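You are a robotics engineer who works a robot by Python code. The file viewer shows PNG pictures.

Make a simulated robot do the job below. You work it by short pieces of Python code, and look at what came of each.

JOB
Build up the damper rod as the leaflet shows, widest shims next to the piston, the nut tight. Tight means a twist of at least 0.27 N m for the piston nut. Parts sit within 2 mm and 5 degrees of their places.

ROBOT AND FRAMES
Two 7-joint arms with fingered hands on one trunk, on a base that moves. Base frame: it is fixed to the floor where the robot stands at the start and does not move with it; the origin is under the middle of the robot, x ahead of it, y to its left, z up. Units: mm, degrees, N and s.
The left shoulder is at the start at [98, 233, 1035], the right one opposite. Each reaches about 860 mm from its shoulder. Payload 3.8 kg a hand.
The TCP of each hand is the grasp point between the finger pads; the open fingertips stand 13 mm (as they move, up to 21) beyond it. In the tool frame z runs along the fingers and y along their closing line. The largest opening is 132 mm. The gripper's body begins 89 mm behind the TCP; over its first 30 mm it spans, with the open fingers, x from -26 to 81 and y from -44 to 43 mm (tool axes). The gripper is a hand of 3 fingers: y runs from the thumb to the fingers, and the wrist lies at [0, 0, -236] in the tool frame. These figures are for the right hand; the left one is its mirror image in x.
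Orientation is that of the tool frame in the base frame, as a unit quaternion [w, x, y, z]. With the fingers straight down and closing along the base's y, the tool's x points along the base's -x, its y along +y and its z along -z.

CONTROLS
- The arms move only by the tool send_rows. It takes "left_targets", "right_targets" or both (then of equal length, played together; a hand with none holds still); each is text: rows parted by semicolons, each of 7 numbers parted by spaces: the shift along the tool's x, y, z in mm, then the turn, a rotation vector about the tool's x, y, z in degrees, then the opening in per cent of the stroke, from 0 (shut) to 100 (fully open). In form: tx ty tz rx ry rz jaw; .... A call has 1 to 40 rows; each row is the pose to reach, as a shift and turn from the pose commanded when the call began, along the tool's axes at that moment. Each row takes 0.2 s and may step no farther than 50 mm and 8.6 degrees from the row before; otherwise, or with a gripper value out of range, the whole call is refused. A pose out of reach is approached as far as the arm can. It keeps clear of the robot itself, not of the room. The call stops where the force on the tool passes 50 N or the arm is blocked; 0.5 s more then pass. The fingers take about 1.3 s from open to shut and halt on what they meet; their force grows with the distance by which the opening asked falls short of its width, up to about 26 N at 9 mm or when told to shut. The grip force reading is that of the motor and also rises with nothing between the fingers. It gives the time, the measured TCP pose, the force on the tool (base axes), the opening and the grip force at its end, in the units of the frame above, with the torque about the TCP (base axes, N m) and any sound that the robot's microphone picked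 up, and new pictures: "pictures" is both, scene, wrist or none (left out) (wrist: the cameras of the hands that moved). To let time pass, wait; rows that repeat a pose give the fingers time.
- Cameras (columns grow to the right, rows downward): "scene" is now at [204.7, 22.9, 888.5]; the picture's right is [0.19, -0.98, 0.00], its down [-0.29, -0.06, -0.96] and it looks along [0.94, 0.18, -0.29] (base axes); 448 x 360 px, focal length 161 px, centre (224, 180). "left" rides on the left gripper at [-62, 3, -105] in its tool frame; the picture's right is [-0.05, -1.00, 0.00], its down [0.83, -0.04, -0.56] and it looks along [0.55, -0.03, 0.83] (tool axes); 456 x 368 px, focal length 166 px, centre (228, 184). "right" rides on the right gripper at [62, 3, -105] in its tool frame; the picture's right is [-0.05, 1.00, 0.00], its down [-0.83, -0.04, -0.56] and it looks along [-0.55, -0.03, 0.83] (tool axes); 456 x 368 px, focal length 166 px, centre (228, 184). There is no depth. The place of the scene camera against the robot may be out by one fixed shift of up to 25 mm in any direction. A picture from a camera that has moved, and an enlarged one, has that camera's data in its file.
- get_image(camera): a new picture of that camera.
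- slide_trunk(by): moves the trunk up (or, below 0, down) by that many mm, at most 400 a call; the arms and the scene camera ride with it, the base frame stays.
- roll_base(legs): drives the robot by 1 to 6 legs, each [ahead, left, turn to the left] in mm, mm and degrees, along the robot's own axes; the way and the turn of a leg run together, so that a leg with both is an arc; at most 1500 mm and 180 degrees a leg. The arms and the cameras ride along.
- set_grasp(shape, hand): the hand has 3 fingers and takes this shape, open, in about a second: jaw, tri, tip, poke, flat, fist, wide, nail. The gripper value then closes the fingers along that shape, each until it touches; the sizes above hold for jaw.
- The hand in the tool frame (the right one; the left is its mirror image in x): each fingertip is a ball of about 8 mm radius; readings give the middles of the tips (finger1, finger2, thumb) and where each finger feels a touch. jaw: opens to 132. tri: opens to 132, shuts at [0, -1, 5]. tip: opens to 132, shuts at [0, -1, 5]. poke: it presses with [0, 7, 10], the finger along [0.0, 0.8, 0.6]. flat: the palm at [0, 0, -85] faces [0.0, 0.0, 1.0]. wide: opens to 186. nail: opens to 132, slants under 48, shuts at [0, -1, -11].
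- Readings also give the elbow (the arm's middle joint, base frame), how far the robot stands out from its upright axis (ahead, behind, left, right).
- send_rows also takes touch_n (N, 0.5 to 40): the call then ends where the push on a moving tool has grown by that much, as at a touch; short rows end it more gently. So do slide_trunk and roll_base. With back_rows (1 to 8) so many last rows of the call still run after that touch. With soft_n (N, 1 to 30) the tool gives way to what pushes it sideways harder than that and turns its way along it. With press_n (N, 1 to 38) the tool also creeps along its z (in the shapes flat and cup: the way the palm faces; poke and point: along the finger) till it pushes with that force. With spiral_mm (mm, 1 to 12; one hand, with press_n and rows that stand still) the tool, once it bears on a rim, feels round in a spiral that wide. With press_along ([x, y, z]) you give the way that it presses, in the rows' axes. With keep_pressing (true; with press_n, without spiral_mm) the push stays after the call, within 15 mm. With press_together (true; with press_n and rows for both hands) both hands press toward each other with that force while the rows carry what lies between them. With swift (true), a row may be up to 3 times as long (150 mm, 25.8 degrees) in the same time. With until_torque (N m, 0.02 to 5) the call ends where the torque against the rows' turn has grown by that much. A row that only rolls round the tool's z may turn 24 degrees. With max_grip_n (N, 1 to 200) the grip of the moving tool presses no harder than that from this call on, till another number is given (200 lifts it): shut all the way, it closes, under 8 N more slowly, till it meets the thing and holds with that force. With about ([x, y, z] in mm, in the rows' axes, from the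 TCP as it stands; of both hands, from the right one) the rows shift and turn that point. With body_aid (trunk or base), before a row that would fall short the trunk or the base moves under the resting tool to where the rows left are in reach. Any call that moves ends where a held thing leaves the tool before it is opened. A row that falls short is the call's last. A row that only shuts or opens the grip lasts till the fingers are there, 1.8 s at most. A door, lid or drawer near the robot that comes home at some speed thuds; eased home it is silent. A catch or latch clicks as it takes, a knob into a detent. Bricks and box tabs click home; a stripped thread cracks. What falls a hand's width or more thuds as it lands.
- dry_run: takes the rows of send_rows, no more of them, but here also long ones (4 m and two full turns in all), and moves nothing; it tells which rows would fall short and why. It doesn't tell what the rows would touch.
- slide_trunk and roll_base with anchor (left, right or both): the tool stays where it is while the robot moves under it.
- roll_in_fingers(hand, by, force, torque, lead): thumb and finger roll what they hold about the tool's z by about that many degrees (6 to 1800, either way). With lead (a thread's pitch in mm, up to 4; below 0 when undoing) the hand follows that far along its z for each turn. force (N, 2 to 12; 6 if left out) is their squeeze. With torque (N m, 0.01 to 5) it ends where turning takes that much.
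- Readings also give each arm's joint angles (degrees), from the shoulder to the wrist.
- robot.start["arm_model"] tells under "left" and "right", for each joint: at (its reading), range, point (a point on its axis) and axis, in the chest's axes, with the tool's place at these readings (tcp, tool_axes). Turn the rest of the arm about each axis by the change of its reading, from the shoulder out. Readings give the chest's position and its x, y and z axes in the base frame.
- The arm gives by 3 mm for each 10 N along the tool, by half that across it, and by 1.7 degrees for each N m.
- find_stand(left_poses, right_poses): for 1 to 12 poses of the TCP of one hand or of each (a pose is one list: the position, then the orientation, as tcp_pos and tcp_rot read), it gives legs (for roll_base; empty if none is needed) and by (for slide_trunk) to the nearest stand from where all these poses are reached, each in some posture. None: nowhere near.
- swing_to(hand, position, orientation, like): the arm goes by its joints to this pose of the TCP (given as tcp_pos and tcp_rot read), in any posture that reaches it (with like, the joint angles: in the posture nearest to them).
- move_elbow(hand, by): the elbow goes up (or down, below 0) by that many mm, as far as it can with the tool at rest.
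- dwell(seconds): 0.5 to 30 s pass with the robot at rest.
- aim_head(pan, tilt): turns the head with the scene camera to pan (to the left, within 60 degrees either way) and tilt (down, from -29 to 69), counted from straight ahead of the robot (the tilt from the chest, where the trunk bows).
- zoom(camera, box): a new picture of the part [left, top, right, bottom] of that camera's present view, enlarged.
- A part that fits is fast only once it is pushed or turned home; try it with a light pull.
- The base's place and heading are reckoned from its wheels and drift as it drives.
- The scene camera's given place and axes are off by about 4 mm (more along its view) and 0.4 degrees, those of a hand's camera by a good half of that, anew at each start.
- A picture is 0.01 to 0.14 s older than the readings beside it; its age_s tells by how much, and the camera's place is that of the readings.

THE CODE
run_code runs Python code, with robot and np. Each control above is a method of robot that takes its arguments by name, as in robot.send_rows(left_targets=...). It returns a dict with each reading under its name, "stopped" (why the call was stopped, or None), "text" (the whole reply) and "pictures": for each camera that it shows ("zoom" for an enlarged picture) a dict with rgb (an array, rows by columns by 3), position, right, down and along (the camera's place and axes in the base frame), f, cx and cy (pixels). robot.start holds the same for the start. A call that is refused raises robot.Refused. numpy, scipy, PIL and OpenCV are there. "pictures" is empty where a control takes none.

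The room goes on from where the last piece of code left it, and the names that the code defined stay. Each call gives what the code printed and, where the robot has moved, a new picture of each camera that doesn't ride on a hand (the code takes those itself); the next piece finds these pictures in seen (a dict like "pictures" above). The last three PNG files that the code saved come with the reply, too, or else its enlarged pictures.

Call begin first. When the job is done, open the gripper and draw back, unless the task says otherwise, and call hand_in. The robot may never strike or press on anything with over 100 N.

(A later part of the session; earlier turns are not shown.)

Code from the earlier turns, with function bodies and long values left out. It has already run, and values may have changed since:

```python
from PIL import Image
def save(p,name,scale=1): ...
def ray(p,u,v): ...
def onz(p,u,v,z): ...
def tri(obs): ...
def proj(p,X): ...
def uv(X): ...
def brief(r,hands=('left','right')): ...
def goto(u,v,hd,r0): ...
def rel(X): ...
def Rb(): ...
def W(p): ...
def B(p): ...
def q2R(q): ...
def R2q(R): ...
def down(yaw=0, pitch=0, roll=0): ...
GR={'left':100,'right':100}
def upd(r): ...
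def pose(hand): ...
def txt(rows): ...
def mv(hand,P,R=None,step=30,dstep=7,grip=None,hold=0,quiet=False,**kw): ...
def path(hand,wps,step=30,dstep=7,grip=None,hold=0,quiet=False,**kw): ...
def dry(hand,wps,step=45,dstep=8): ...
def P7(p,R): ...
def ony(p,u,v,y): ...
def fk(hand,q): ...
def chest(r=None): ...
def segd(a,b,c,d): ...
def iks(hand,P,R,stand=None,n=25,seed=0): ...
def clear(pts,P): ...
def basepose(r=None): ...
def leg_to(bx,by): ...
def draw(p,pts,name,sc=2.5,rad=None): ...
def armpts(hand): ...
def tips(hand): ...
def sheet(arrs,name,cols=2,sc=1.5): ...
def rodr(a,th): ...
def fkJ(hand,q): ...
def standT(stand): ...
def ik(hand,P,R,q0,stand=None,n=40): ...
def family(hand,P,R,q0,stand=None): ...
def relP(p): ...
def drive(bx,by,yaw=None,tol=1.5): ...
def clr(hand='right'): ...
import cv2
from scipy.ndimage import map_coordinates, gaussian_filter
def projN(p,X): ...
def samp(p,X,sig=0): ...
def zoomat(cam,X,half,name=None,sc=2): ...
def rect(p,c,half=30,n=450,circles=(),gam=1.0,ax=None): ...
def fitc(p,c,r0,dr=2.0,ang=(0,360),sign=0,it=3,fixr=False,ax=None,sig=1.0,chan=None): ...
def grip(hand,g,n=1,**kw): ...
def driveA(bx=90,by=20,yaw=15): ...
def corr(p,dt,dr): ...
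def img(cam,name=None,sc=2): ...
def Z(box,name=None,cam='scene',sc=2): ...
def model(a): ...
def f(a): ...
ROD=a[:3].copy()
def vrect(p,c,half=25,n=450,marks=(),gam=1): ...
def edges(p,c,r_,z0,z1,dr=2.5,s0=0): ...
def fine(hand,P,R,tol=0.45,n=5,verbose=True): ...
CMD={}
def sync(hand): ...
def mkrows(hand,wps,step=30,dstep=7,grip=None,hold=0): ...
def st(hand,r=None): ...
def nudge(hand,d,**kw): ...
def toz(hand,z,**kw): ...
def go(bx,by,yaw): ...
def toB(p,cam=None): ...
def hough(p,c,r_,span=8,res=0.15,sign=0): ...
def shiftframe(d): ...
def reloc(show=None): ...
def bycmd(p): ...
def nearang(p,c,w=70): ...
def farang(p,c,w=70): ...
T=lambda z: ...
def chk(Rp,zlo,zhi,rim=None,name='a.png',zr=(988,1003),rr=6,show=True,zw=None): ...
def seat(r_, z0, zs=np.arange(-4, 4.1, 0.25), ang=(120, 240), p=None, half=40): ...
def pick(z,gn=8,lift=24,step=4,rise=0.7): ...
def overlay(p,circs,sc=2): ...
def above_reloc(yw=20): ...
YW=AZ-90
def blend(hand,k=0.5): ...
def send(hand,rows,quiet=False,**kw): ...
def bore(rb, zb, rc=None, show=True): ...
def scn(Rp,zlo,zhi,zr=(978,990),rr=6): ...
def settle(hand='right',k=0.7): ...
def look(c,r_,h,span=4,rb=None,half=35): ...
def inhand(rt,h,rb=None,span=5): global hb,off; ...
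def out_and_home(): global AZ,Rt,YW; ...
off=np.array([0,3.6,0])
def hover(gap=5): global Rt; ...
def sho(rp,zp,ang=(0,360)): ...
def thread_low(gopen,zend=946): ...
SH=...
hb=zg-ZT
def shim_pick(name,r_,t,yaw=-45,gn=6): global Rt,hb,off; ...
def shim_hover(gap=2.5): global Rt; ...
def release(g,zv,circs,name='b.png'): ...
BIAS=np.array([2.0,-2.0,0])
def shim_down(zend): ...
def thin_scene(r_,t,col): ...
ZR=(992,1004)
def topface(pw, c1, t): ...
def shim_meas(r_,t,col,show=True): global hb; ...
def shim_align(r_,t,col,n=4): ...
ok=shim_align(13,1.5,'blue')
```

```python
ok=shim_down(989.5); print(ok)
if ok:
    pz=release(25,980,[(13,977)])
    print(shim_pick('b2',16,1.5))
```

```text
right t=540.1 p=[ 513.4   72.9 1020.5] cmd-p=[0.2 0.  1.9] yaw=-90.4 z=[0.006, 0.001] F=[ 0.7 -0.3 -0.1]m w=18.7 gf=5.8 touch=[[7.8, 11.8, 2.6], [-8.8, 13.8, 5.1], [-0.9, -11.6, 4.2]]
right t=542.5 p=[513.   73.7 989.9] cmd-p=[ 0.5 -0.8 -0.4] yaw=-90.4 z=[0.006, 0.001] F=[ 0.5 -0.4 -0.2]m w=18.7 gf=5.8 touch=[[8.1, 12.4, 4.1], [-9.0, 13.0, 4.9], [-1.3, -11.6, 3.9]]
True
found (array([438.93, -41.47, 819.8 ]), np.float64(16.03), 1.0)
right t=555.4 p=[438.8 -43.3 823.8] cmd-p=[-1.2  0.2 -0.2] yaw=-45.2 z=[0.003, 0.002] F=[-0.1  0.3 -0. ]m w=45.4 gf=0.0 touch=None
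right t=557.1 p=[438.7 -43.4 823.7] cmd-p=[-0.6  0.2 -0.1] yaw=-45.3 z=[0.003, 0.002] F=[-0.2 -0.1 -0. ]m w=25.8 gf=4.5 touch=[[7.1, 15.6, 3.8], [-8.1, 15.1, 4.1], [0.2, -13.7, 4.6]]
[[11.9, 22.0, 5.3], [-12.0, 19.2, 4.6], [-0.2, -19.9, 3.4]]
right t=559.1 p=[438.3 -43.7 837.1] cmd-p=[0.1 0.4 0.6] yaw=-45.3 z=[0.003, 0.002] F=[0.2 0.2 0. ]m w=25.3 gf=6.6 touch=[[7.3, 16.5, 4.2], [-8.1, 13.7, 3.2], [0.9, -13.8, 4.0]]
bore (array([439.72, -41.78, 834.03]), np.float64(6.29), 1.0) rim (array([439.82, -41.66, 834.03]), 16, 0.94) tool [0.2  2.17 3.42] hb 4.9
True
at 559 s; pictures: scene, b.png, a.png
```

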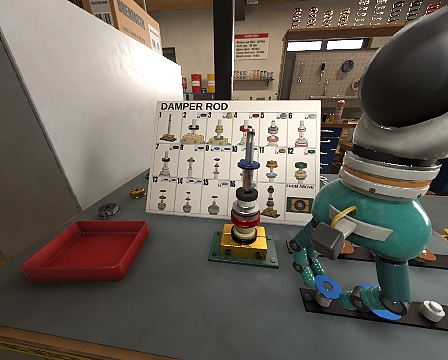

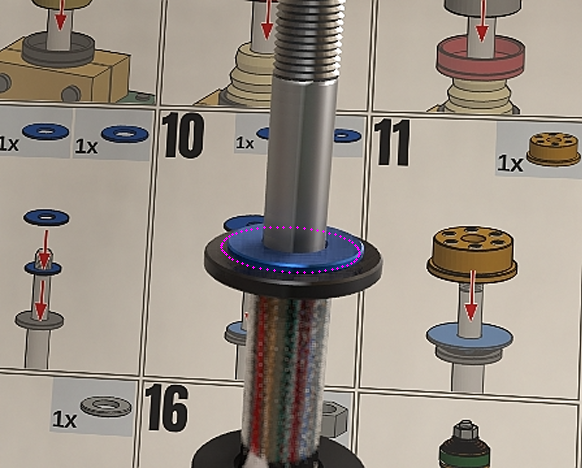

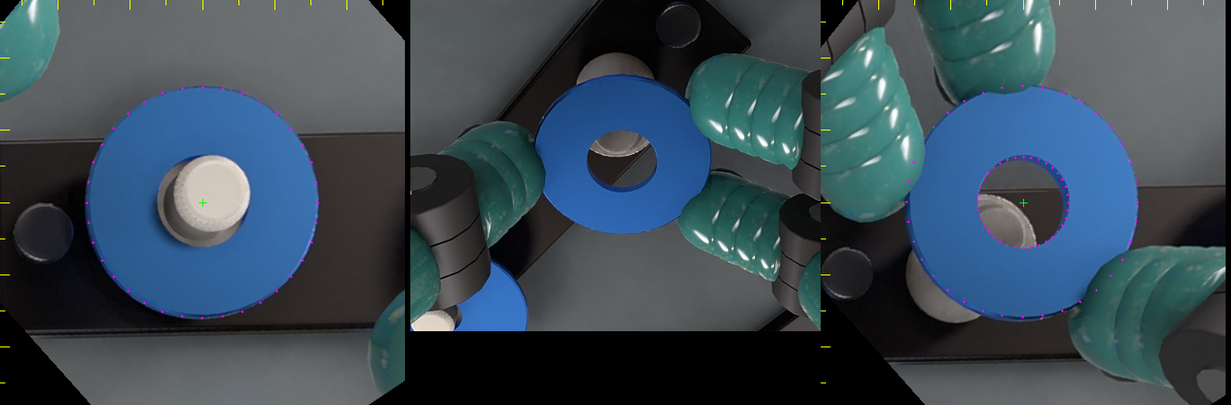

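```python
def shim_mount(r_,t,col,zend,ztop):
    shim_hover(gap=2.0)
    ok=shim_align(r_,t,col); print('aligned',ok)
    Image.open('a.png').save('c.png')
    if not ok: return False
    if not shim_down(zend): return False
    release((2*r_+8)/1.32,ztop+3,[(r_,ztop)]); return True
if shim_mount(16,1.5,'blue',989.5,979): print(shim_pick('b3',19,1.5))
```

```text
right t=562.1 p=[ 437.8  -58.6 1041.9] cmd-p=[0. 0. 0.] yaw=-66.4 z=[-0.004, -0.001] F=[ 0.  -0.7  0.2] w=10.1 gf=0.0 touch=None
  ! heard: thud
  ! stopped in row 5 (right hand): the held thing left the tool; the commanded pose is now the measured one
right t=566.4 p=[ 512.8   71.5 1037. ] cmd-p=[ 1.2 -0.1 -3.1] yaw=-90.7 z=[0.016, 0.004] F=[0.1 0.5 1.7]m w=0.1 gf=2.8 touch=[None, None, [-0.2, -1.4, 6.8]]
scene dy 9 dz 0.0 | wrist: fore -3.95 dy -3.98 fit 0.58 0.4 gap 2.0
cameras disagree
aligned False
at 566 s; pictures: scene, a.png, c.png
```

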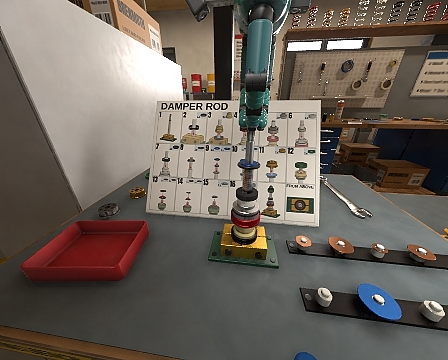

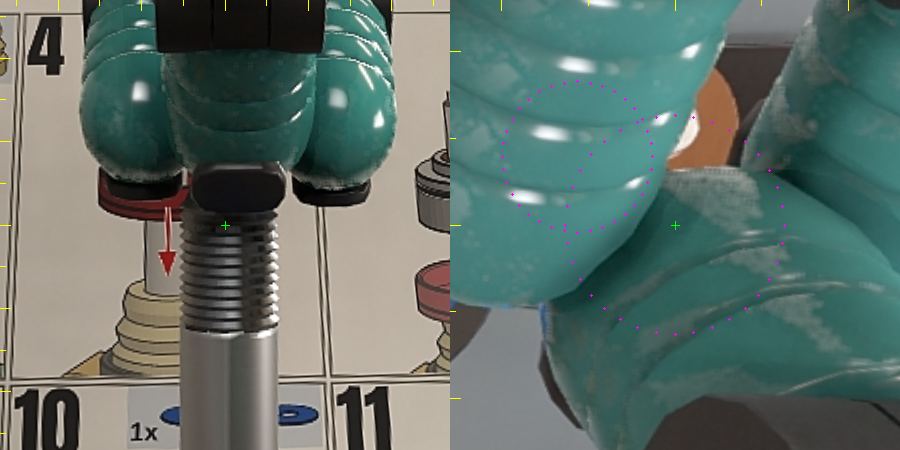

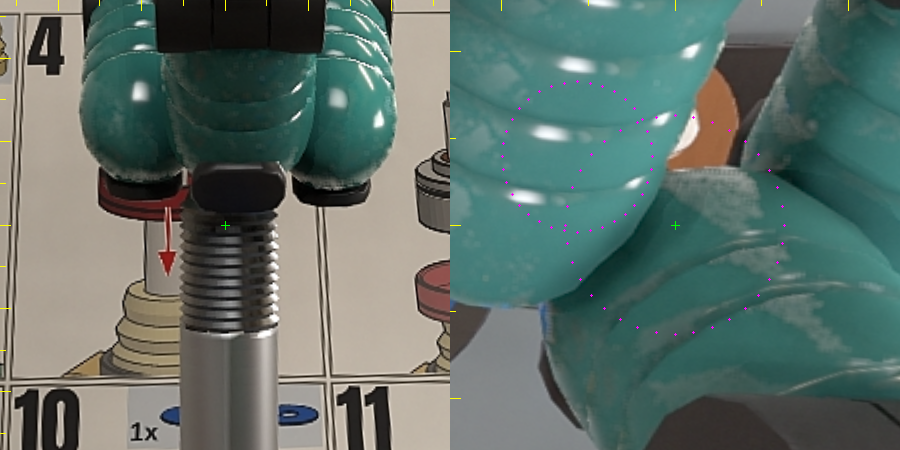

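```python
class Lost(Exception): pass
_send2=send
def send(hand,rows,quiet=False,**kw):
    r=_send2(hand,rows,quiet,**kw)
    if r['stopped'] and 'left the tool' in r['stopped']: raise Lost(r['stopped'])
    return r
r=toz('right',1070,step=12)
r=mv('right',(450,-30,1065),down(-20),grip=60,quiet=True)
r=mv('right',(435,-10,930),down(0),hold=2); settle()
p0=bycmd(img('right'))
Image.fromarray(rect(p0,(400,-20,802),90,n=720)).save('b.png')
```

```text
right t=567.7 p=[ 513.7   70.9 1072.1] cmd-p=[ 0.4  0.5 -2.1] yaw=-90.7 z=[0.016, 0.004] F=[-0.1 -0.4 -1.3] w=0.1 gf=5.5 touch=None
right t=573.5 p=[438.4  -9.2 931.1] cmd-p=[-3.4 -0.8 -1.1] yaw=0.1 z=[0.014, -0.001] F=[-0.   0.  -0.2]m w=78.5 gf=0.1 touch=None
at 574 s; pictures: scene, b.png
```

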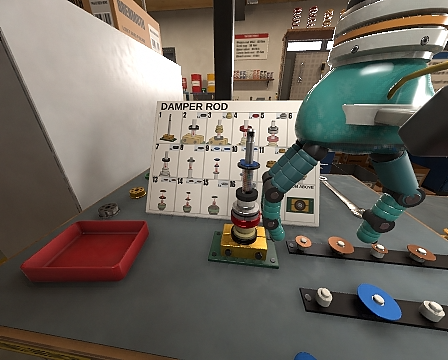

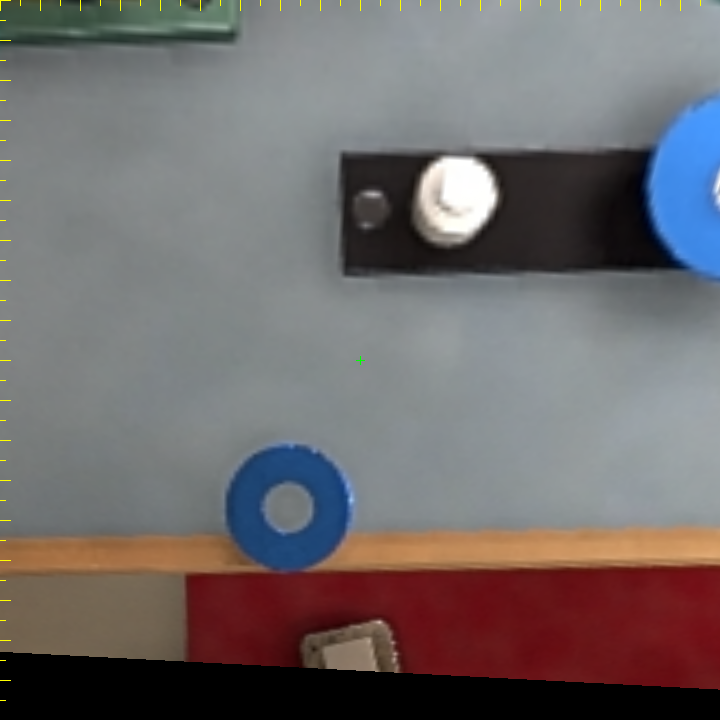

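```python
pw=bycmd(zoomat('right',(363,-2,802),30))
c=fitc(pw,hough(pw,(363,-2,802),16,5),16,1); print(c)
r=mv('right',(440,30,1040),down(0),quiet=True)
r=upd(robot.set_grasp(shape='nail',hand='right')); GR['right']=100
r=mv('right',(420,60,1050),down(0),grip=32,hold=4)
print(r['right_fingertips'])
r=upd(robot.aim_head(pan=-8,tilt=25))
pz=zoomat('scene',pose('right')[0]-[0,0,-8],42)
P=pose('right')[0]
sheet([pw['rgb'],vrect(pz,P+[0,0,5],40)[0],zoomat('right',P+[0,0,8],40)['rgb']],'a.png',3,1)
```

```text
(array([362.89,  -1.95, 802.  ]), np.float64(15.75), 0.99)
right t=578.5 p=[ 421.5   61.5 1049.6] cmd-p=[-1.5 -1.5  0.4] yaw=0.2 z=[0.008, 0.001] F=[-0.2  0.   0.1]m w=50.3 gf=0.0 touch=None
[[11.8, 29.5, -10.2], [-12.5, 28.4, -10.2], [0.0, -33.7, -7.6]]
at 580 s; pictures: scene, a.png
```

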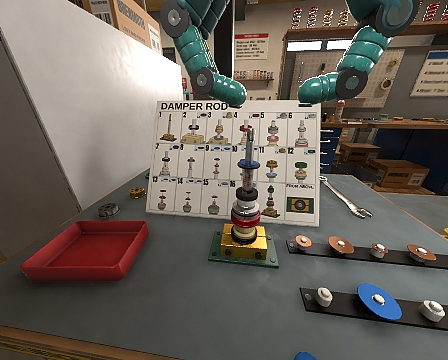

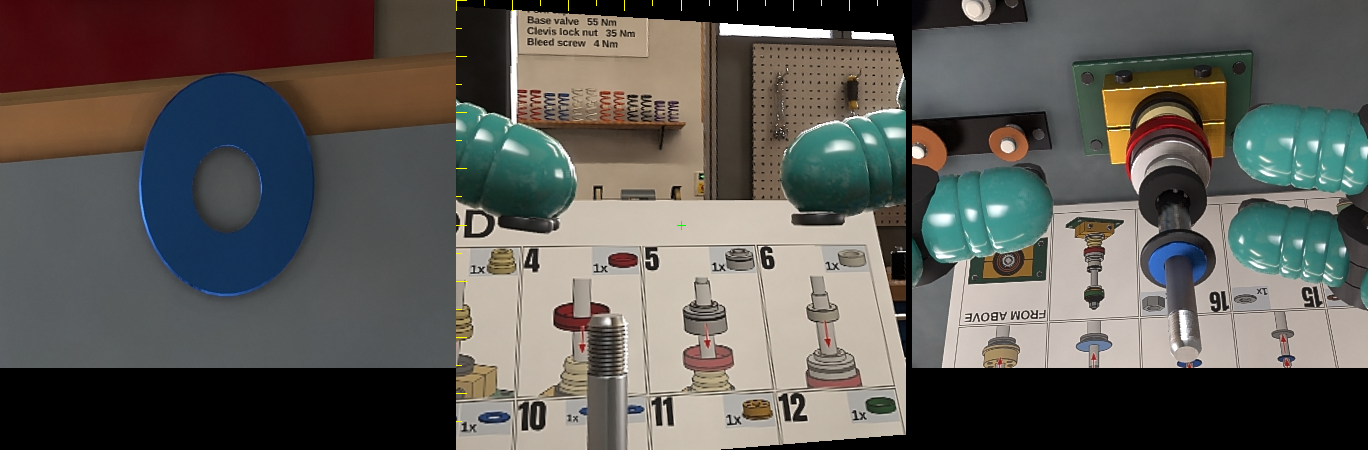

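```python
r=grip('right',33,4); print(r['right_fingertips'])
Rt=down(-8)
tg=[((420,0,1000),Rt),((364,-2,900),Rt),((364,-2,830),Rt)]
rr=dry('right',tg+[((364,-2,795),Rt)])
r=path('right',tg[:2],hold=2); settle()
r=mv('right',(364,-2,822),Rt,step=15,hold=2); settle()
pw=bycmd(zoomat('right',(363,-2,802),42))
c=fitc(pw,hough(pw,(363,-2,802),16,5),16,1,ang=farang(pw,(363,-2,802),110)); print(c); print(r['right_fingertips'],CMD['right'][0]); st('right')
sheet([pw['rgb'],rect(pw,c[0],35,circles=[c[:2]])],'a.png',2,1.1)
```

```text
right t=581.1 p=[ 421.6   61.5 1049.6] cmd-p=[-1.  -0.9  0.2] yaw=0.2 z=[0.008, 0.001] F=[0.1 0.1 0.3]m w=42.2 gf=0.0 touch=None
[[12.2, 30.1, -10.5], [-12.1, 30.0, -10.9], [-0.3, -31.7, -12.1]]
every row is in reach
right fingertips at the last pose, as now bent (base frame): [[1614.0, 615.0, 808.0], [1603.0, 593.0, 807.0], [1554.0, 631.0, 809.0]]
right t=583.8 p=[363.5  -5.4 902.2] cmd-p=[ 0.5  3.4 -2.2] yaw=-7.9 z=[0.002, -0.001] F=[-0.   0.1  0. ]m w=42.2 gf=0.0 touch=None
right t=586.8 p=[360.9  -2.2 821.7] cmd-p=[3.1 0.2 0.3] yaw=-7.9 z=[0.0, 0.0] F=[0.3 0.1 0.2]m w=42.2 gf=0.1 touch=None
(array([365.42,  -3.55, 802.  ]), np.float64(15.88), 1.0)
[[12.2, 30.1, -10.5], [-12.1, 30.0, -10.9], [-0.3, -31.7, -12.1]] [361.41  -2.11 821.75]
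right t=587.3 p=[360.8  -2.1 821.7] cmd-p=[0.6 0.  0.1] yaw=-7.9 z=[0.0, 0.0] F=[0.1 0.3 0.3]m w=42.2 gf=0.0 touch=None
at 587 s; pictures: scene, a.png
```

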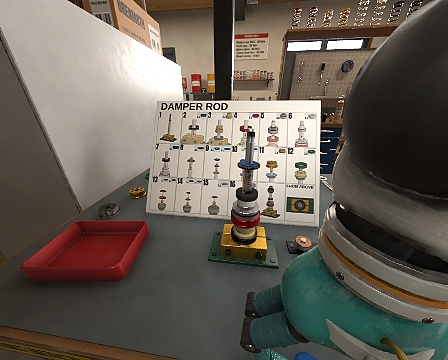

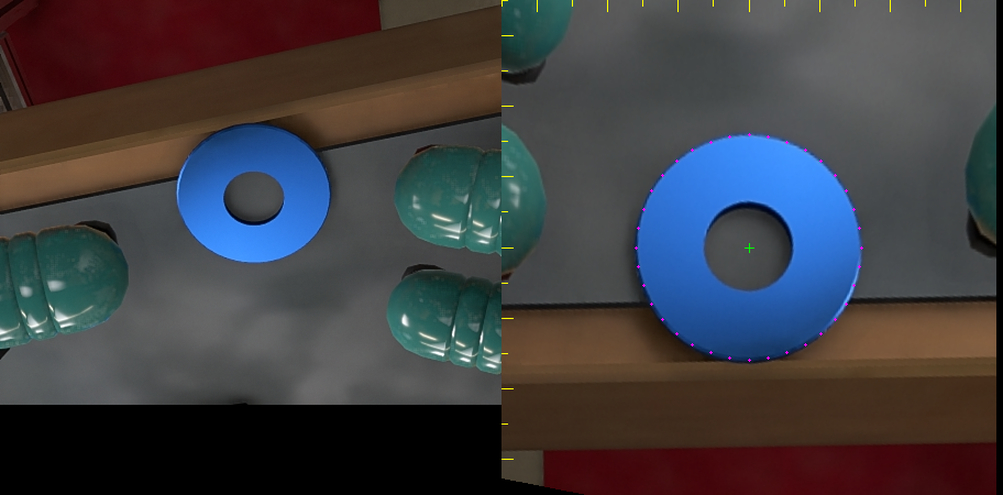

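```python
r=mv('right',(365.3,-4.3,803),Rt,step=6,hold=2,touch_n=3)
r=send('right',[[0,0,0,0,0,0,GR['right']]]*8,press_n=3)
print(r['right_fingertips'])
pw=bycmd(zoomat('right',(365,-3,802),42))
c=fitc(pw,hough(pw,(365,-3,802),16,5),16,1,ang=farang(pw,(363,-2,802),110)); print(c,CMD['right'][1].T@(c[0]-CMD['right'][0]))
sheet([pw['rgb']],'a.png',1,1.6)
```

```text
right t=588.6 p=[364.9  -3.4 802.4] cmd-p=[ 0.4 -0.9  0.6] yaw=-7.9 z=[0.0, 0.0] F=[-0.3 -0.4  0.1]m w=42.2 gf=0.0 touch=None
right t=590.5 p=[364.2  -2.6 797.4] cmd-p=[ 0.9 -1.4  0. ] yaw=-7.9 z=[0.003, 0.003] F=[ 0.1 -0.1  1.1]m w=42.1 gf=0.1 touch=[[10.4, 25.5, -3.0], [-10.6, 25.0, -2.2], [0.1, -30.9, -2.9]]
[[11.7, 29.7, -11.8], [-11.7, 29.2, -11.2], [-0.3, -31.7, -12.1]]
(array([364.67,  -3.37, 802.  ]), np.float64(15.67), 1.0) [ 0.56  0.5  -4.6 ]
at 591 s; pictures: scene, a.png
```

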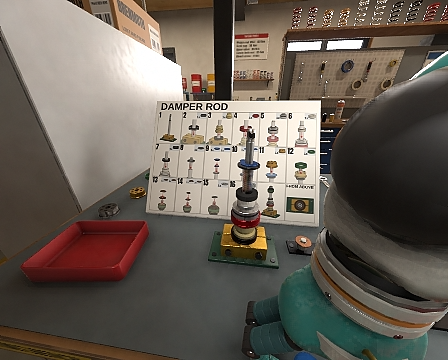

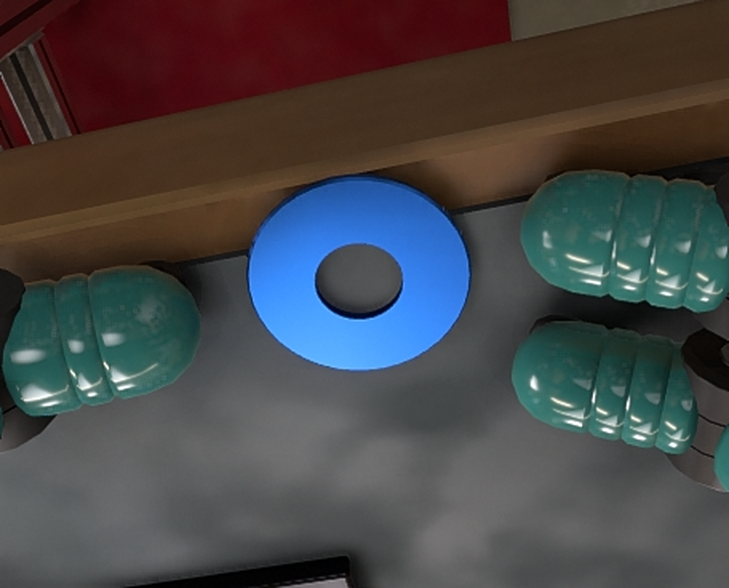

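```python
r=send('right',[[0,0,0,0,0,0,GR['right']]]*3+[[0,0,0,0,0,0,0]]*4,press_n=3,max_grip_n=5)
print(r['right_fingertips'])
pw=bycmd(zoomat('right',(365,-3,802),35))
sheet([pw['rgb']],'a.png',1,1.6)
```

```text
right t=592.4 p=[364.1  -2.7 797.7] cmd-p=[ 1.1 -1.2  0. ] yaw=-7.9 z=[0.002, -0.001] F=[-0.  -0.3  3. ]m w=22.6 gf=5.2 touch=[[7.5, 12.8, -3.7], [-8.1, 12.8, -3.5], [0.2, -17.2, -3.4]]
[[12.7, 17.9, -10.1], [-12.3, 17.9, -9.5], [0.1, -22.3, -11.8]]
at 592 s; pictures: scene, a.png
```

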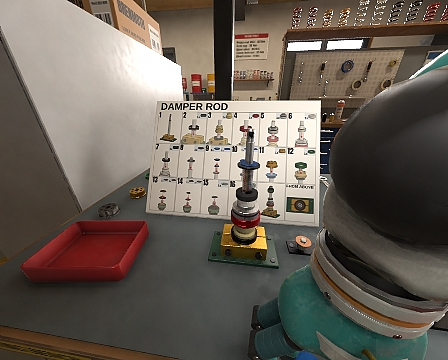

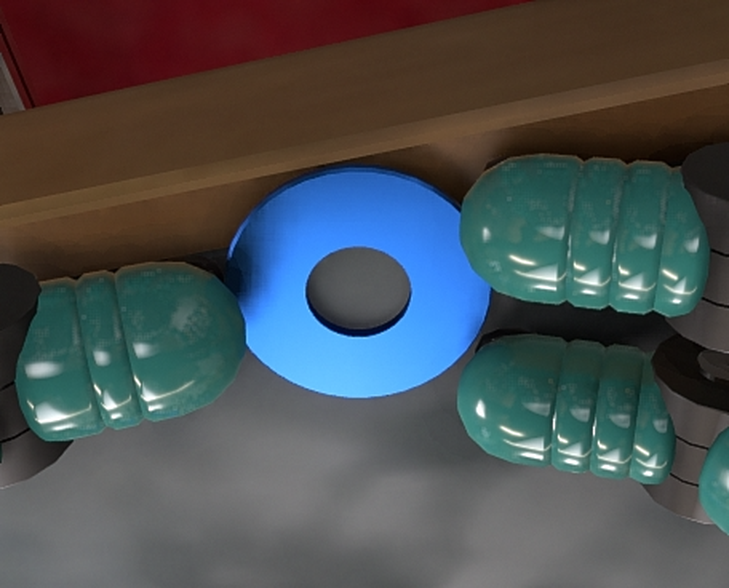

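```python
r=nudge('right',(0,0,5),step=2.5)
r=nudge('right',(35,40,2),step=8,hold=2)
def held_state():
    P,Rr=CMD['right']; p2=bycmd(zoomat('right',P+[0,0,3],30))
    ch=fitc(p2,hough(p2,P+Rr@[0,0,-4.5],6.3,4),6.3,0.5,ang=nearang(p2,P,110)); print('bore',ch[1:],Rr.T@(ch[0]-P)); return p2,Rr.T@(ch[0]-P)
p1,o1=held_state()
r=upd(robot.dwell(seconds=5)); st('right')
p2,o2=held_state()
sheet([p1['rgb'],p2['rgb']],'a.png',2,1.2)
```

```text
right t=593.2 p=[364.9  -4.2 801.8] cmd-p=[0.3 0.2 0.9] yaw=-7.9 z=[0.004, -0.001] F=[ 0.7 -0.5  0.3] w=22.5 gf=5.2 touch=[[7.4, 12.8, -4.2], [-8.0, 12.8, -4.0], [1.4, -16.9, -2.8]]
right t=595.7 p=[400.7  36.3 803. ] cmd-p=[-0.6 -0.2  1.7] yaw=-7.9 z=[0.002, -0.001] F=[-0.1  0.2 -0.3]m w=22.5 gf=4.7 touch=[[6.7, 13.3, -3.1], [-6.4, 12.6, -3.9], [2.3, -16.5, -3.1]]
bore (np.float64(6.23), 1.0) [-0.31 -0.9  -4.5 ]
right t=600.7 p=[400.7  36.4 803. ] cmd-p=[-0.3 -0.2  1. ] yaw=-7.9 z=[0.002, -0.001] F=[-0.  -0.1 -0.1]m w=22.5 gf=5.4 touch=[[7.4, 13.1, -4.5], [-6.2, 12.8, -3.8], [0.8, -16.7, -2.8]]
bore (np.float64(6.22), 1.0) [-0.29 -0.9  -4.5 ]
at 601 s; pictures: scene, a.png
```

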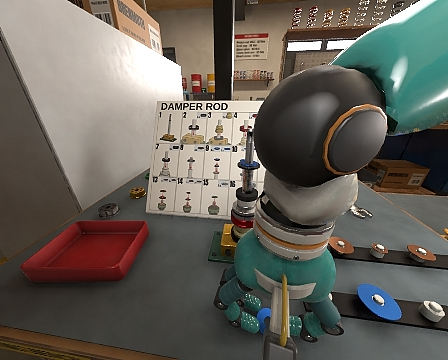

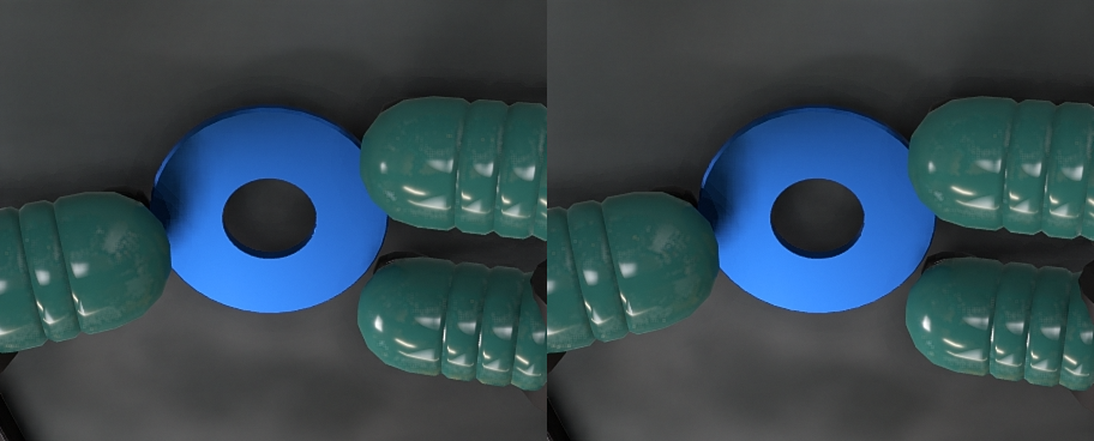

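```python
off=np.array([-0.3,-0.9,0]); hb=-3.0
def slow(P,R=None,step=14,dstep=4,hold=0):
    rows=mkrows('right',[(P,R)],step,dstep,None,hold); assert len(rows)<=40
    return send('right',rows,quiet=True)
def shim_hover(gap=2.0):
    global Rt
    P=CMD['right'][0]
    slow(np.r_[P[:2],P[2]+40])
    slow((min(max(P[0],430),520),min(P[1],-20),1050),down(-60))
    Rt=down(YW)
    slow(T(1050)+BIAS,Rt,hold=2); settle()
    r=mv('right',T(1027+hb+gap+2)+BIAS,Rt,step=6,hold=2,touch_n=2.5)
shim_hover()
ok=shim_align(16,1.5,'blue'); print(ok)
```

```text
right t=610.8 p=[ 517.4   69.9 1026.2] cmd-p=[-0.3  2.   1.8] yaw=-90.7 z=[-0.003, 0.004] F=[ 0.1 -0.  -0.3]m w=21.8 gf=5.8 touch=[[7.2, 12.7, -3.7], [-6.7, 13.3, -3.4], [1.8, -17.3, -3.8]]
 scene r 15.53 rod -0.6 5.9 scene dy -1.1249999999997118 dz 0.3 | wrist: fore 1.71 dy -2.54 fit 0.92 1.1 gap 3.5
cameras disagree
False
at 611 s; pictures: scene, a.png
```

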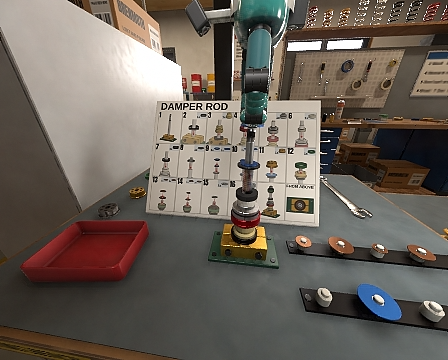

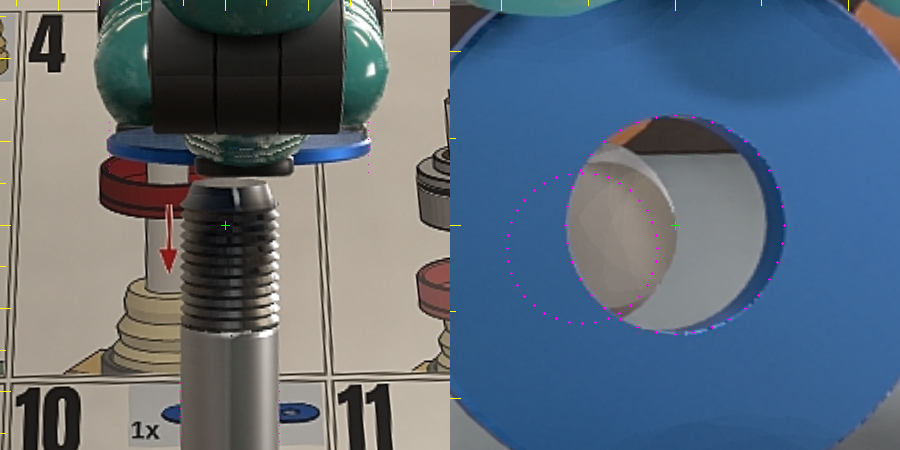

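```python
r=nudge('right',(-0.7,1.1,-1.5),hold=2,quiet=True)
ok=shim_align(16,1.5,'blue'); print(ok)
```

```text
scene r 15.60 rod -0.52 5.88 scene dy -0.2799999999996987 dz -0.5 | wrist: fore -0.07 dy -0.64 fit 0.85 2.8 gap 1.3
True
at 612 s; pictures: scene, a.png
```

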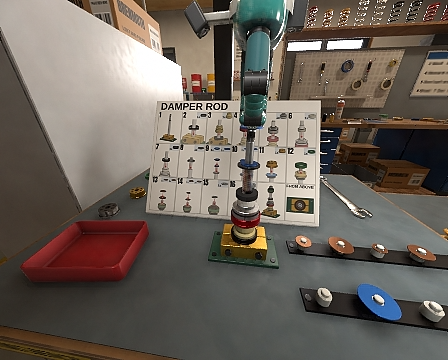

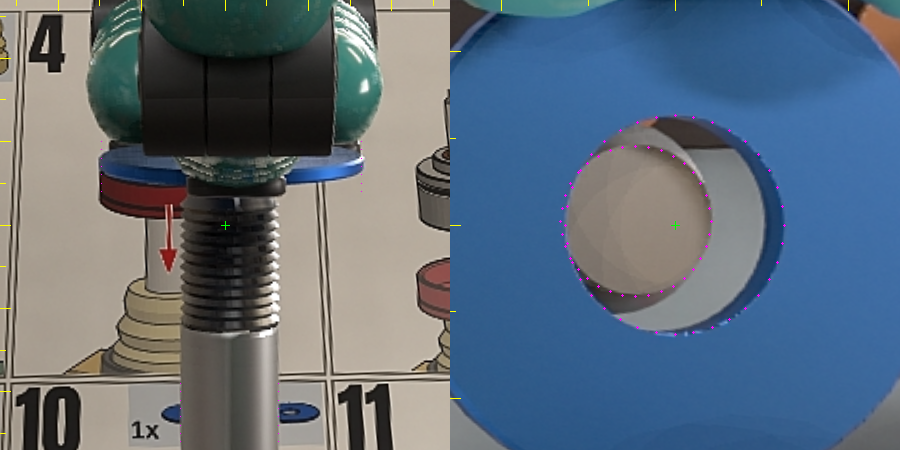

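```python
r=nudge('right',(0,0.3,0),quiet=True)
ok=shim_down(979); print(ok)
if ok: pz=release(31,980,[(16,979)])
```

```text
right t=614.2 p=[ 516.3   70.8 1013.4] cmd-p=[-0.   1.1  0.6] yaw=-90.7 z=[-0.002, 0.002] F=[-0.  -0.1 -0.3]m w=21.8 gf=4.8 touch=[[6.9, 12.6, -3.1], [-7.0, 13.0, -2.8], [1.8, -17.2, -3.0]]
right t=616.6 p=[515.8  72.2 977.8] cmd-p=[ 0.6 -0.7  1.2] yaw=-90.7 z=[-0.003, 0.004] F=[ 0.  -0.7  0. ]m w=21.8 gf=4.8 touch=[[7.7, 13.9, -2.9], [-6.7, 12.8, -2.6], [1.7, -17.0, -3.3]]
True
at 620 s; pictures: scene, b.png
```

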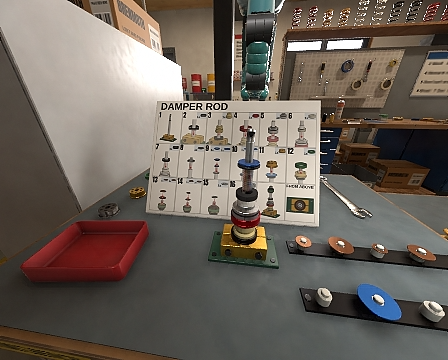

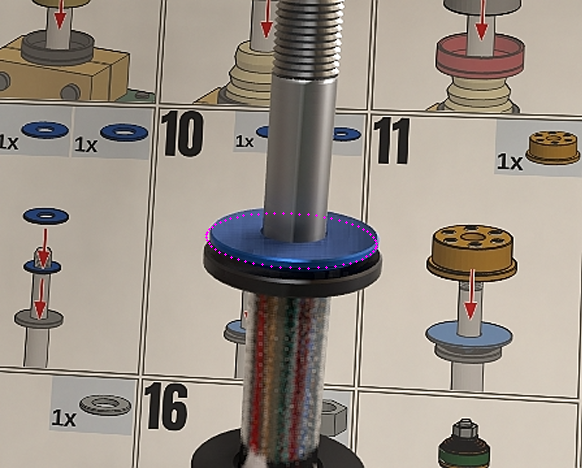

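```python
def over_post(name,r_,yaw=-90,t=1.5):
    global Rt
    c0=SH[name]; Rt=down(yaw); g=min((2*r_+8)/1.32,35)
    P=CMD['right'][0]
    if P[2]>1000: mv('right',(min(max(c0[0],440),520),min(c0[1],-70),1055),down(max(yaw,-60) if yaw<0 else 0),quiet=True)
    mv('right',(c0[0],c0[1],875),Rt,grip=g,hold=3,quiet=True); settle()
    mv('right',(c0[0],c0[1],836),Rt,hold=2,quiet=True); settle(k=0.5)
    pw=bycmd(zoomat('right',(c0[0],c0[1],821),30))
    c=fitc(pw,hough(pw,(c0[0],c0[1],821),r_,7),r_,1.0,ang=farang(pw,(c0[0],c0[1],821),60)); c=fitc(pw,c[0],c[1],0.5); print('found',c)
    return c,pw
def rimr(r_,zt=-4.5):
    P,Rr=CMD['right']; pw=bycmd(zoomat('right',P-[0,0,zt],30))
    c=fitc(pw,hough(pw,P-[0,0,zt],r_,4),r_,0.8,ang=[farang(pw,P,50),nearang(pw,P,50)])
    b=fitc(pw,c[0],6.3,0.6,ang=nearang(pw,P,90))
    print(' rim',c[1],c[2],'bore',b[1],b[2],'tool',Rr.T@(c[0]-P),'z',round(P[2],1)); return c,b,pw
c,pw=over_post('b3',18.9)
r=mv('right',np.r_[c[0][:2],824]-Rt@[0,0.5,0],Rt,grip=14,hold=4,step=6)
print(r['right_fingertips'])
r=send('right',[[0,0,0,0,0,0,GR['right']]]*16,press_n=2)
c1,b1_,pw=rimr(18.9)
sheet([pw['rgb'],zoomat('scene',np.r_[c[0][:2],820],40)['rgb']],'a.png',2,1.2)
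```

```text
found (array([ 441.87, -240.24,  821.  ]), np.float64(18.98), 1.0)
right t=630.6 p=[ 440.2 -241.   823.2] cmd-p=[1.2 0.8 0.8] yaw=-90.0 z=[0.003, 0.005] F=[ 0.   0.1 -0.1]m w=17.9 gf=0.0 touch=None
[[11.2, 16.7, -10.5], [-11.3, 16.9, -11.2], [-0.5, -17.7, -11.9]]
right t=634.0 p=[ 441.1 -240.7  817. ] cmd-p=[-0.2  0.2  0. ] yaw=-90.0 z=[0.003, 0.005] F=[ 0.1 -0.1  0.9]m w=18.4 gf=0.0 touch=[None, None, [-0.1, -18.4, -3.1]]
 rim 18.89 0.81 bore 6.13 0.92 tool [ 0.76  1.31 -4.5 ] z 817.0
at 634 s; pictures: scene, a.png
```

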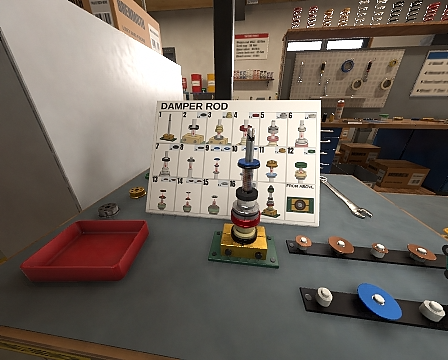

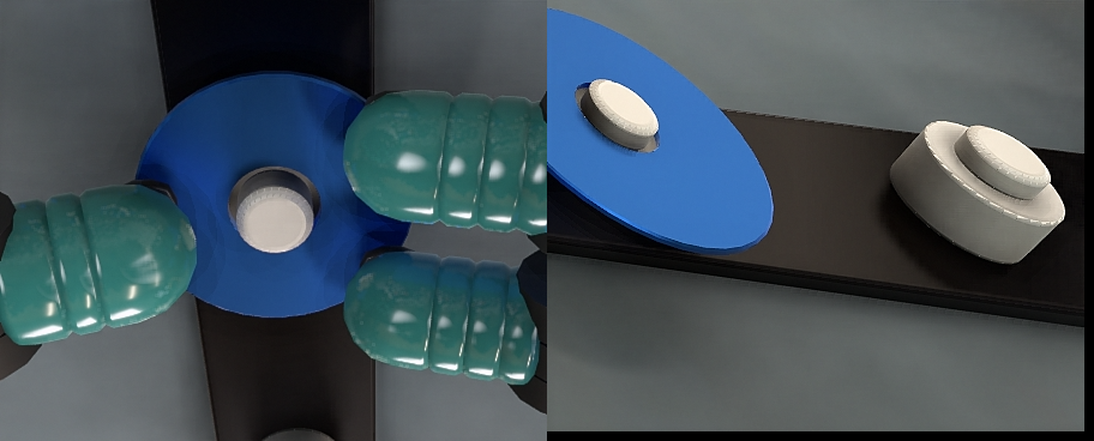

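```python
r0_=c1[1]
r=nudge('right',(0,0,3),hold=1,quiet=True)
r=grip('right',34,4,quiet=True); print(r['right_fingertips'])
r=nudge('right',(0,0,-4.0),step=2,hold=3)
c2,b2_,pw=rimr(18.9); dzz=(c2[1]/r0_-1)*98; print('below top by',dzz)
if abs(dzz-1.2)>0.3:
    r=nudge('right',(0,0,dzz-1.2),hold=3,quiet=True); c2,b2_,pw=rimr(18.9); dzz=(c2[1]/r0_-1)*98; print('below top by',dzz)
r=grip('right',0,4,max_grip_n=5); print(r['right_fingertips'])
c3,b3_,pw2=rimr(18.9)
sheet([pw['rgb'],pw2['rgb']],'a.png',2,1.2)
```

```text
[[11.2, 29.9, -11.2], [-12.5, 29.4, -10.6], [1.0, -31.8, -11.4]]
right t=637.0 p=[ 440.4 -241.1  816.3] cmd-p=[ 0.4 -0.1  0.5] yaw=-90.0 z=[0.003, 0.005] F=[-0.1 -0.1 -0.3]m w=46.9 gf=0.0 touch=None
 rim 19.07 1.0 bore 6.29 0.87 tool [-0.11  1.15 -4.5 ] z 816.6
below top by 0.9338274219163458
right t=638.8 p=[ 440.5 -241.1  816.4] cmd-p=[ 0.1 -0.1  0.2] yaw=-90.0 z=[0.003, 0.005] F=[ 0.2 -0.   0.4]m w=27.6 gf=4.6 touch=[[6.3, 17.6, -2.4], [-7.9, 17.0, -2.1], [0.6, -20.1, -2.8]]
[[12.0, 20.8, -9.9], [-12.2, 20.7, -9.7], [1.2, -25.5, -11.8]]
 rim 19.08 0.97 bore 6.18 0.95 tool [-0.06 -0.36 -4.5 ] z 816.5
at 639 s; pictures: scene, a.png
```

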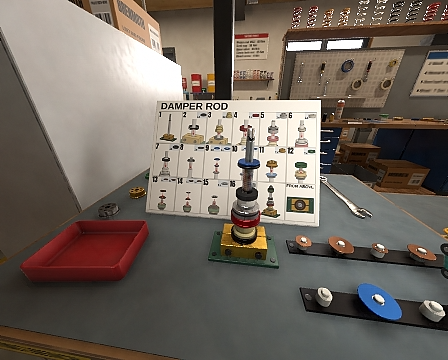

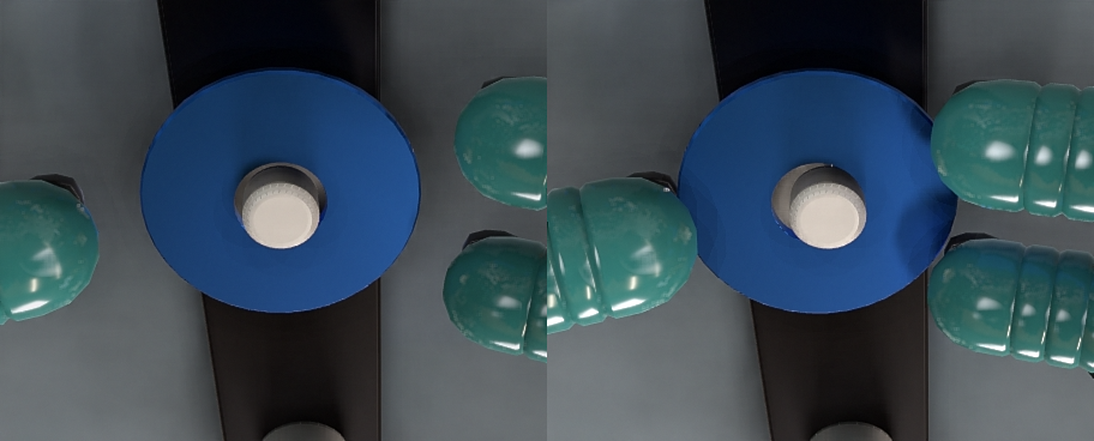

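```python
r=nudge('right',(0,0,2.5),step=1.3,hold=1)
r=upd(robot.dwell(seconds=3)); st('right')
c4,b4_,pw3=rimr(18.9)
r=nudge('right',(0,0,10),step=2,hold=2,touch_n=4)
c5,b5_,pw4=rimr(18.9)
sheet([pw3['rgb'],pw4['rgb']],'b.png',2,1.1)
if abs(c5[1]-c3[1])<0.15 and not r['stopped']:
    P,Rr=CMD['right']; off=Rr.T@(c5[0]-P); off[2]=0; off[0]+=-0.5; hb=-2.4
    BIAS=np.array([1.3,-1.2,0])
    shim_hover(); ok=shim_align(19,1.5,'blue'); print(ok)
```

```text
right t=639.5 p=[ 441.  -240.5  818.3] cmd-p=[-0.4 -0.6  0.7] yaw=-90.0 z=[0.003, 0.005] F=[ 0.4  1.1 -0.5] w=27.6 gf=5.4 touch=[[7.0, 16.4, -3.5], [-7.4, 17.5, -3.0], [0.1, -19.8, -3.5]]
right t=642.5 p=[ 441.1 -240.5  818.5] cmd-p=[-0.3 -0.4  0.2] yaw=-90.0 z=[0.003, 0.005] F=[ 0.5  0.3 -0.1]m w=27.6 gf=5.0 touch=[[6.7, 16.3, -2.3], [-6.9, 17.0, -2.9], [-0.8, -19.6, -2.7]]
 rim 19.04 0.96 bore 6.19 0.88 tool [ 0.09 -0.53 -4.5 ] z 818.7
right t=644.1 p=[ 440.5 -241.1  828.6] cmd-p=[0.2 0.2 0.1] yaw=-90.0 z=[0.003, 0.005] F=[-0.4  0.1 -0.2]m w=27.5 gf=4.8 touch=[[7.0, 15.8, -2.8], [-6.6, 16.0, -4.1], [0.1, -20.1, -2.5]]
 rim 19.07 0.87 bore 6.1 1.0 tool [ 0.16 -0.6  -4.5 ] z 828.7
right t=656.1 p=[ 517.    72.8 1030. ] cmd-p=[-0.9 -0.1 -1.4] yaw=-90.8 z=[-0.004, -0.003] F=[-0.1 -0.  -0.3]m w=27.2 gf=5.2 touch=[[6.9, 14.7, -3.0], [-7.4, 15.9, -3.1], [0.1, -20.5, -3.4]]
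 scene r 18.60 rod -0.47 5.88 scene dy 1.2700000000003666 dz 1.5 | wrist: fore -0.26 dy 1.04 fit 0.93 2.4 gap 6.1
 scene r 18.58 rod -0.52 5.88 scene dy 0.29500000000035387 dz 0.2 | wrist: fore -0.08 dy -0.16 fit 0.91 9.2 gap 0.1
True
at 658 s; pictures: scene, b.png, a.png
```

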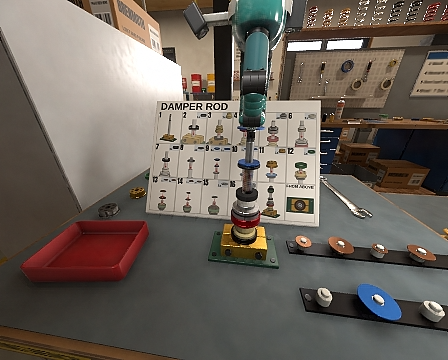

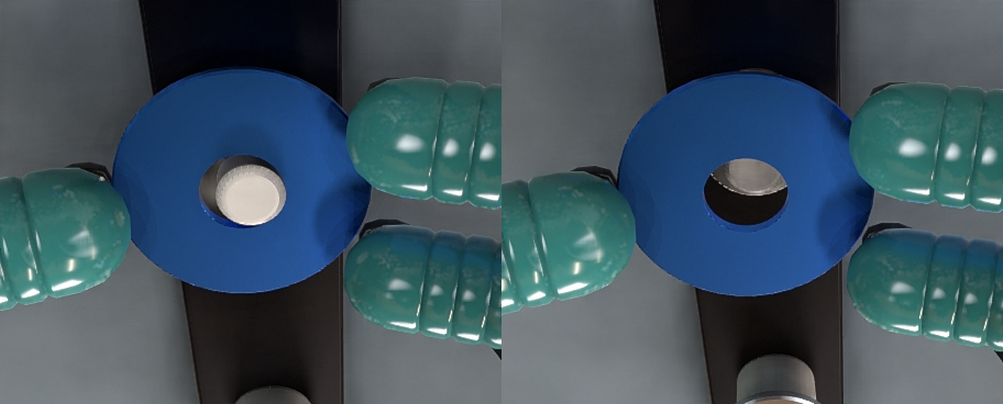

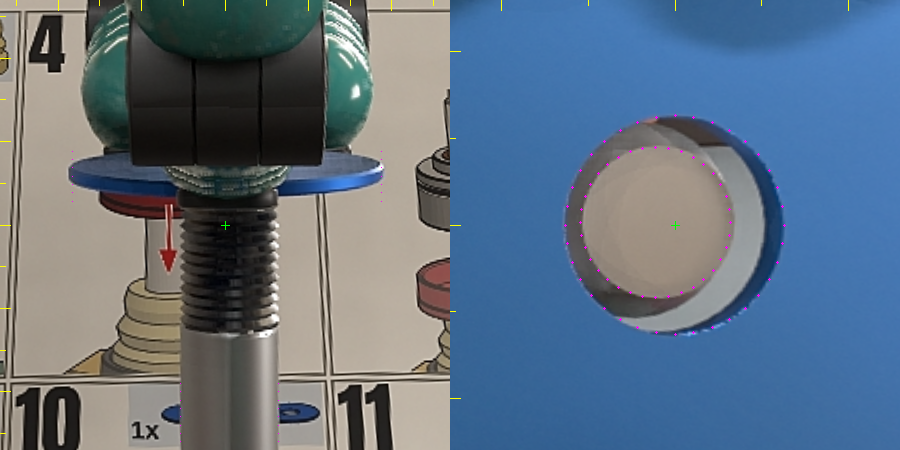

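```python
def nail_pick(name,r_,yaw=-90,t=1.5,depth=1.3):
    global off,hb
    c,pw0=over_post(name,r_,yaw)
    if abs(c[1]-r_)>0.8 or c[2]<0.6: sheet([rect(pw0,c[0],28,circles=[c[:2]])],'a.png',1,1); print('CHECK'); return False
    gt=max((2*r_-16)/1.32,9.5); go_=min((2*r_+8)/1.32,35.5)
    r=mv('right',np.r_[c[0][:2],823.5+(t-1.5)]-Rt@[0,-0.4,0],Rt,grip=gt,hold=4,step=6,quiet=True)
    r=send('right',[[0,0,0,0,0,0,GR['right']]]*16,press_n=2)
    if not r.get('right_touch'): r=send('right',[[0,0,0,0,0,0,GR['right']]]*6,press_n=2)
    if not r.get('right_touch'): print('no touch'); return False
    c1,_,pwa=rimr(r_); r0_=c1[1]
    r=nudge('right',(0,0,3),hold=1,quiet=True)
    r=grip('right',go_,4,quiet=True)
    P,Rr=CMD['right']; e=Rr.T@(c1[0]-P)-[0.6,-0.6,0]; e[2]=0
    r=nudge('right',Rr@e+[0,0,-3-depth+0.2],step=2,hold=3,quiet=True)
    for i in range(3):
        c2,_,pwb=rimr(r_); dzz=(c2[1]/r0_-1)*98; print(' below top by',round(dzz,2))
        if abs(dzz-depth)<0.35 or i==2: break
        r=nudge('right',(0,0,np.clip(dzz-depth,-1,1)*0.8),hold=3,quiet=True)
    if abs(dzz-depth)>0.7: sheet([pwa['rgb'],pwb['rgb']],'a.png',2,1); return False
    r=grip('right',0,4,max_grip_n=5); print(r['right_fingertips'])
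    c3,_,pwc=rimr(r_)
    tc=r.get('right_touch') or [None]
    if any(q is None for q in tc) or r['right_grip_width']<2*r_-14: sheet([pwa['rgb'],pwb['rgb'],pwc['rgb']],'a.png',3,0.9); return False
    r=nudge('right',(0,0,2.5),step=1.3,hold=1,quiet=True); r=upd(robot.dwell(seconds=3)); st('right')
    r=nudge('right',(0,0,10),step=2,hold=2,touch_n=4)
    c5,_,pwd=rimr(r_); sheet([pwa['rgb'],pwb['rgb'],pwd['rgb']],'a.png',3,0.9)
    P,Rr=CMD['right']; off=Rr.T@(c5[0]-P); off[2]=0; off[0]-=0.5; hb=-2.6
    return abs(c5[1]-c3[1])<0.2 and not r['stopped']
ok=shim_down(981); print(ok)
if ok:
    pz=release(35,981,[(19,980.5)])
    ok=nail_pick('b4',22); print(ok)
```

```text
right t=659.5 p=[ 517.5   72.7 1012.3] cmd-p=[-0.7 -0.6  2.3] yaw=-90.8 z=[-0.004, -0.001] F=[-0.2 -0.1 -0.7]m w=27.1 gf=5.1 touch=[[6.7, 15.5, -2.8], [-6.7, 15.4, -4.0], [-0.3, -19.9, -3.4]]
right t=661.9 p=[516.6  71.8 980.7] cmd-p=[0.4 0.5 0.3] yaw=-90.8 z=[-0.004, -0.001] F=[-0.2  0.5 -0. ]m w=27.5 gf=4.8 touch=[[7.3, 16.1, -2.6], [-6.8, 16.7, -2.4], [-0.2, -20.9, -3.3]]
True
found (array([ 440.42, -108.71,  821.  ]), np.float64(21.94), 1.0)
right t=677.6 p=[ 439.4 -108.   818.2] cmd-p=[ 1.  -0.5  0. ] yaw=-90.0 z=[0.0, -0.002] F=[0.2 0.1 1.1]m w=27.2 gf=0.0 touch=[[10.3, 17.1, -2.9], [-10.8, 16.8, -3.2], [0.3, -22.2, -3.3]]
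 rim 21.69 0.97 bore 6.13 1.0 tool [-0.25 -0.02 -4.5 ] z 818.2
 rim 22.03 1.0 bore 6.24 1.0 tool [ 0.55 -1.12 -4.5 ] z 816.1
 below top by 1.54
right t=683.2 p=[ 441.6 -108.5  815.9] cmd-p=[-0.3 -0.5  0.2] yaw=-90.0 z=[-0.002, -0.002] F=[-0.2 -0.2  0.3]m w=33.5 gf=5.1 touch=[[7.9, 20.1, -3.6], [-8.1, 19.9, -5.0], [0.3, -21.6, -4.1]]
[[11.8, 24.8, -10.6], [-11.6, 24.0, -11.5], [0.6, -28.1, -11.6]]
 rim 22.4 0.85 bore 6.32 0.97 tool [-0.11  0.26 -4.5 ] z 816.0
right t=686.9 p=[ 440.  -108.9  818.6] cmd-p=[ 0.9  0.1 -0. ] yaw=-90.0 z=[-0.002, -0.002] F=[-0.2  0.  -0.2]m w=33.1 gf=4.8 touch=[[8.7, 20.9, -3.9], [-8.3, 19.7, -3.8], [0.0, -21.4, -4.5]]
right t=688.5 p=[ 440.  -109.6  827.5] cmd-p=[0.9 0.7 1.1] yaw=-90.0 z=[-0.002, -0.002] F=[ 0.1 -0.1 -0.4]m w=32.8 gf=4.7 touch=[[8.3, 20.3, -4.0], [-7.4, 19.6, -3.9], [0.0, -22.2, -3.7]]
 rim 22.18 0.99 bore 6.12 1.0 tool [ 0.11  0.3  -4.5 ] z 828.1
False
at 689 s; pictures: scene, b.png, a.png
```

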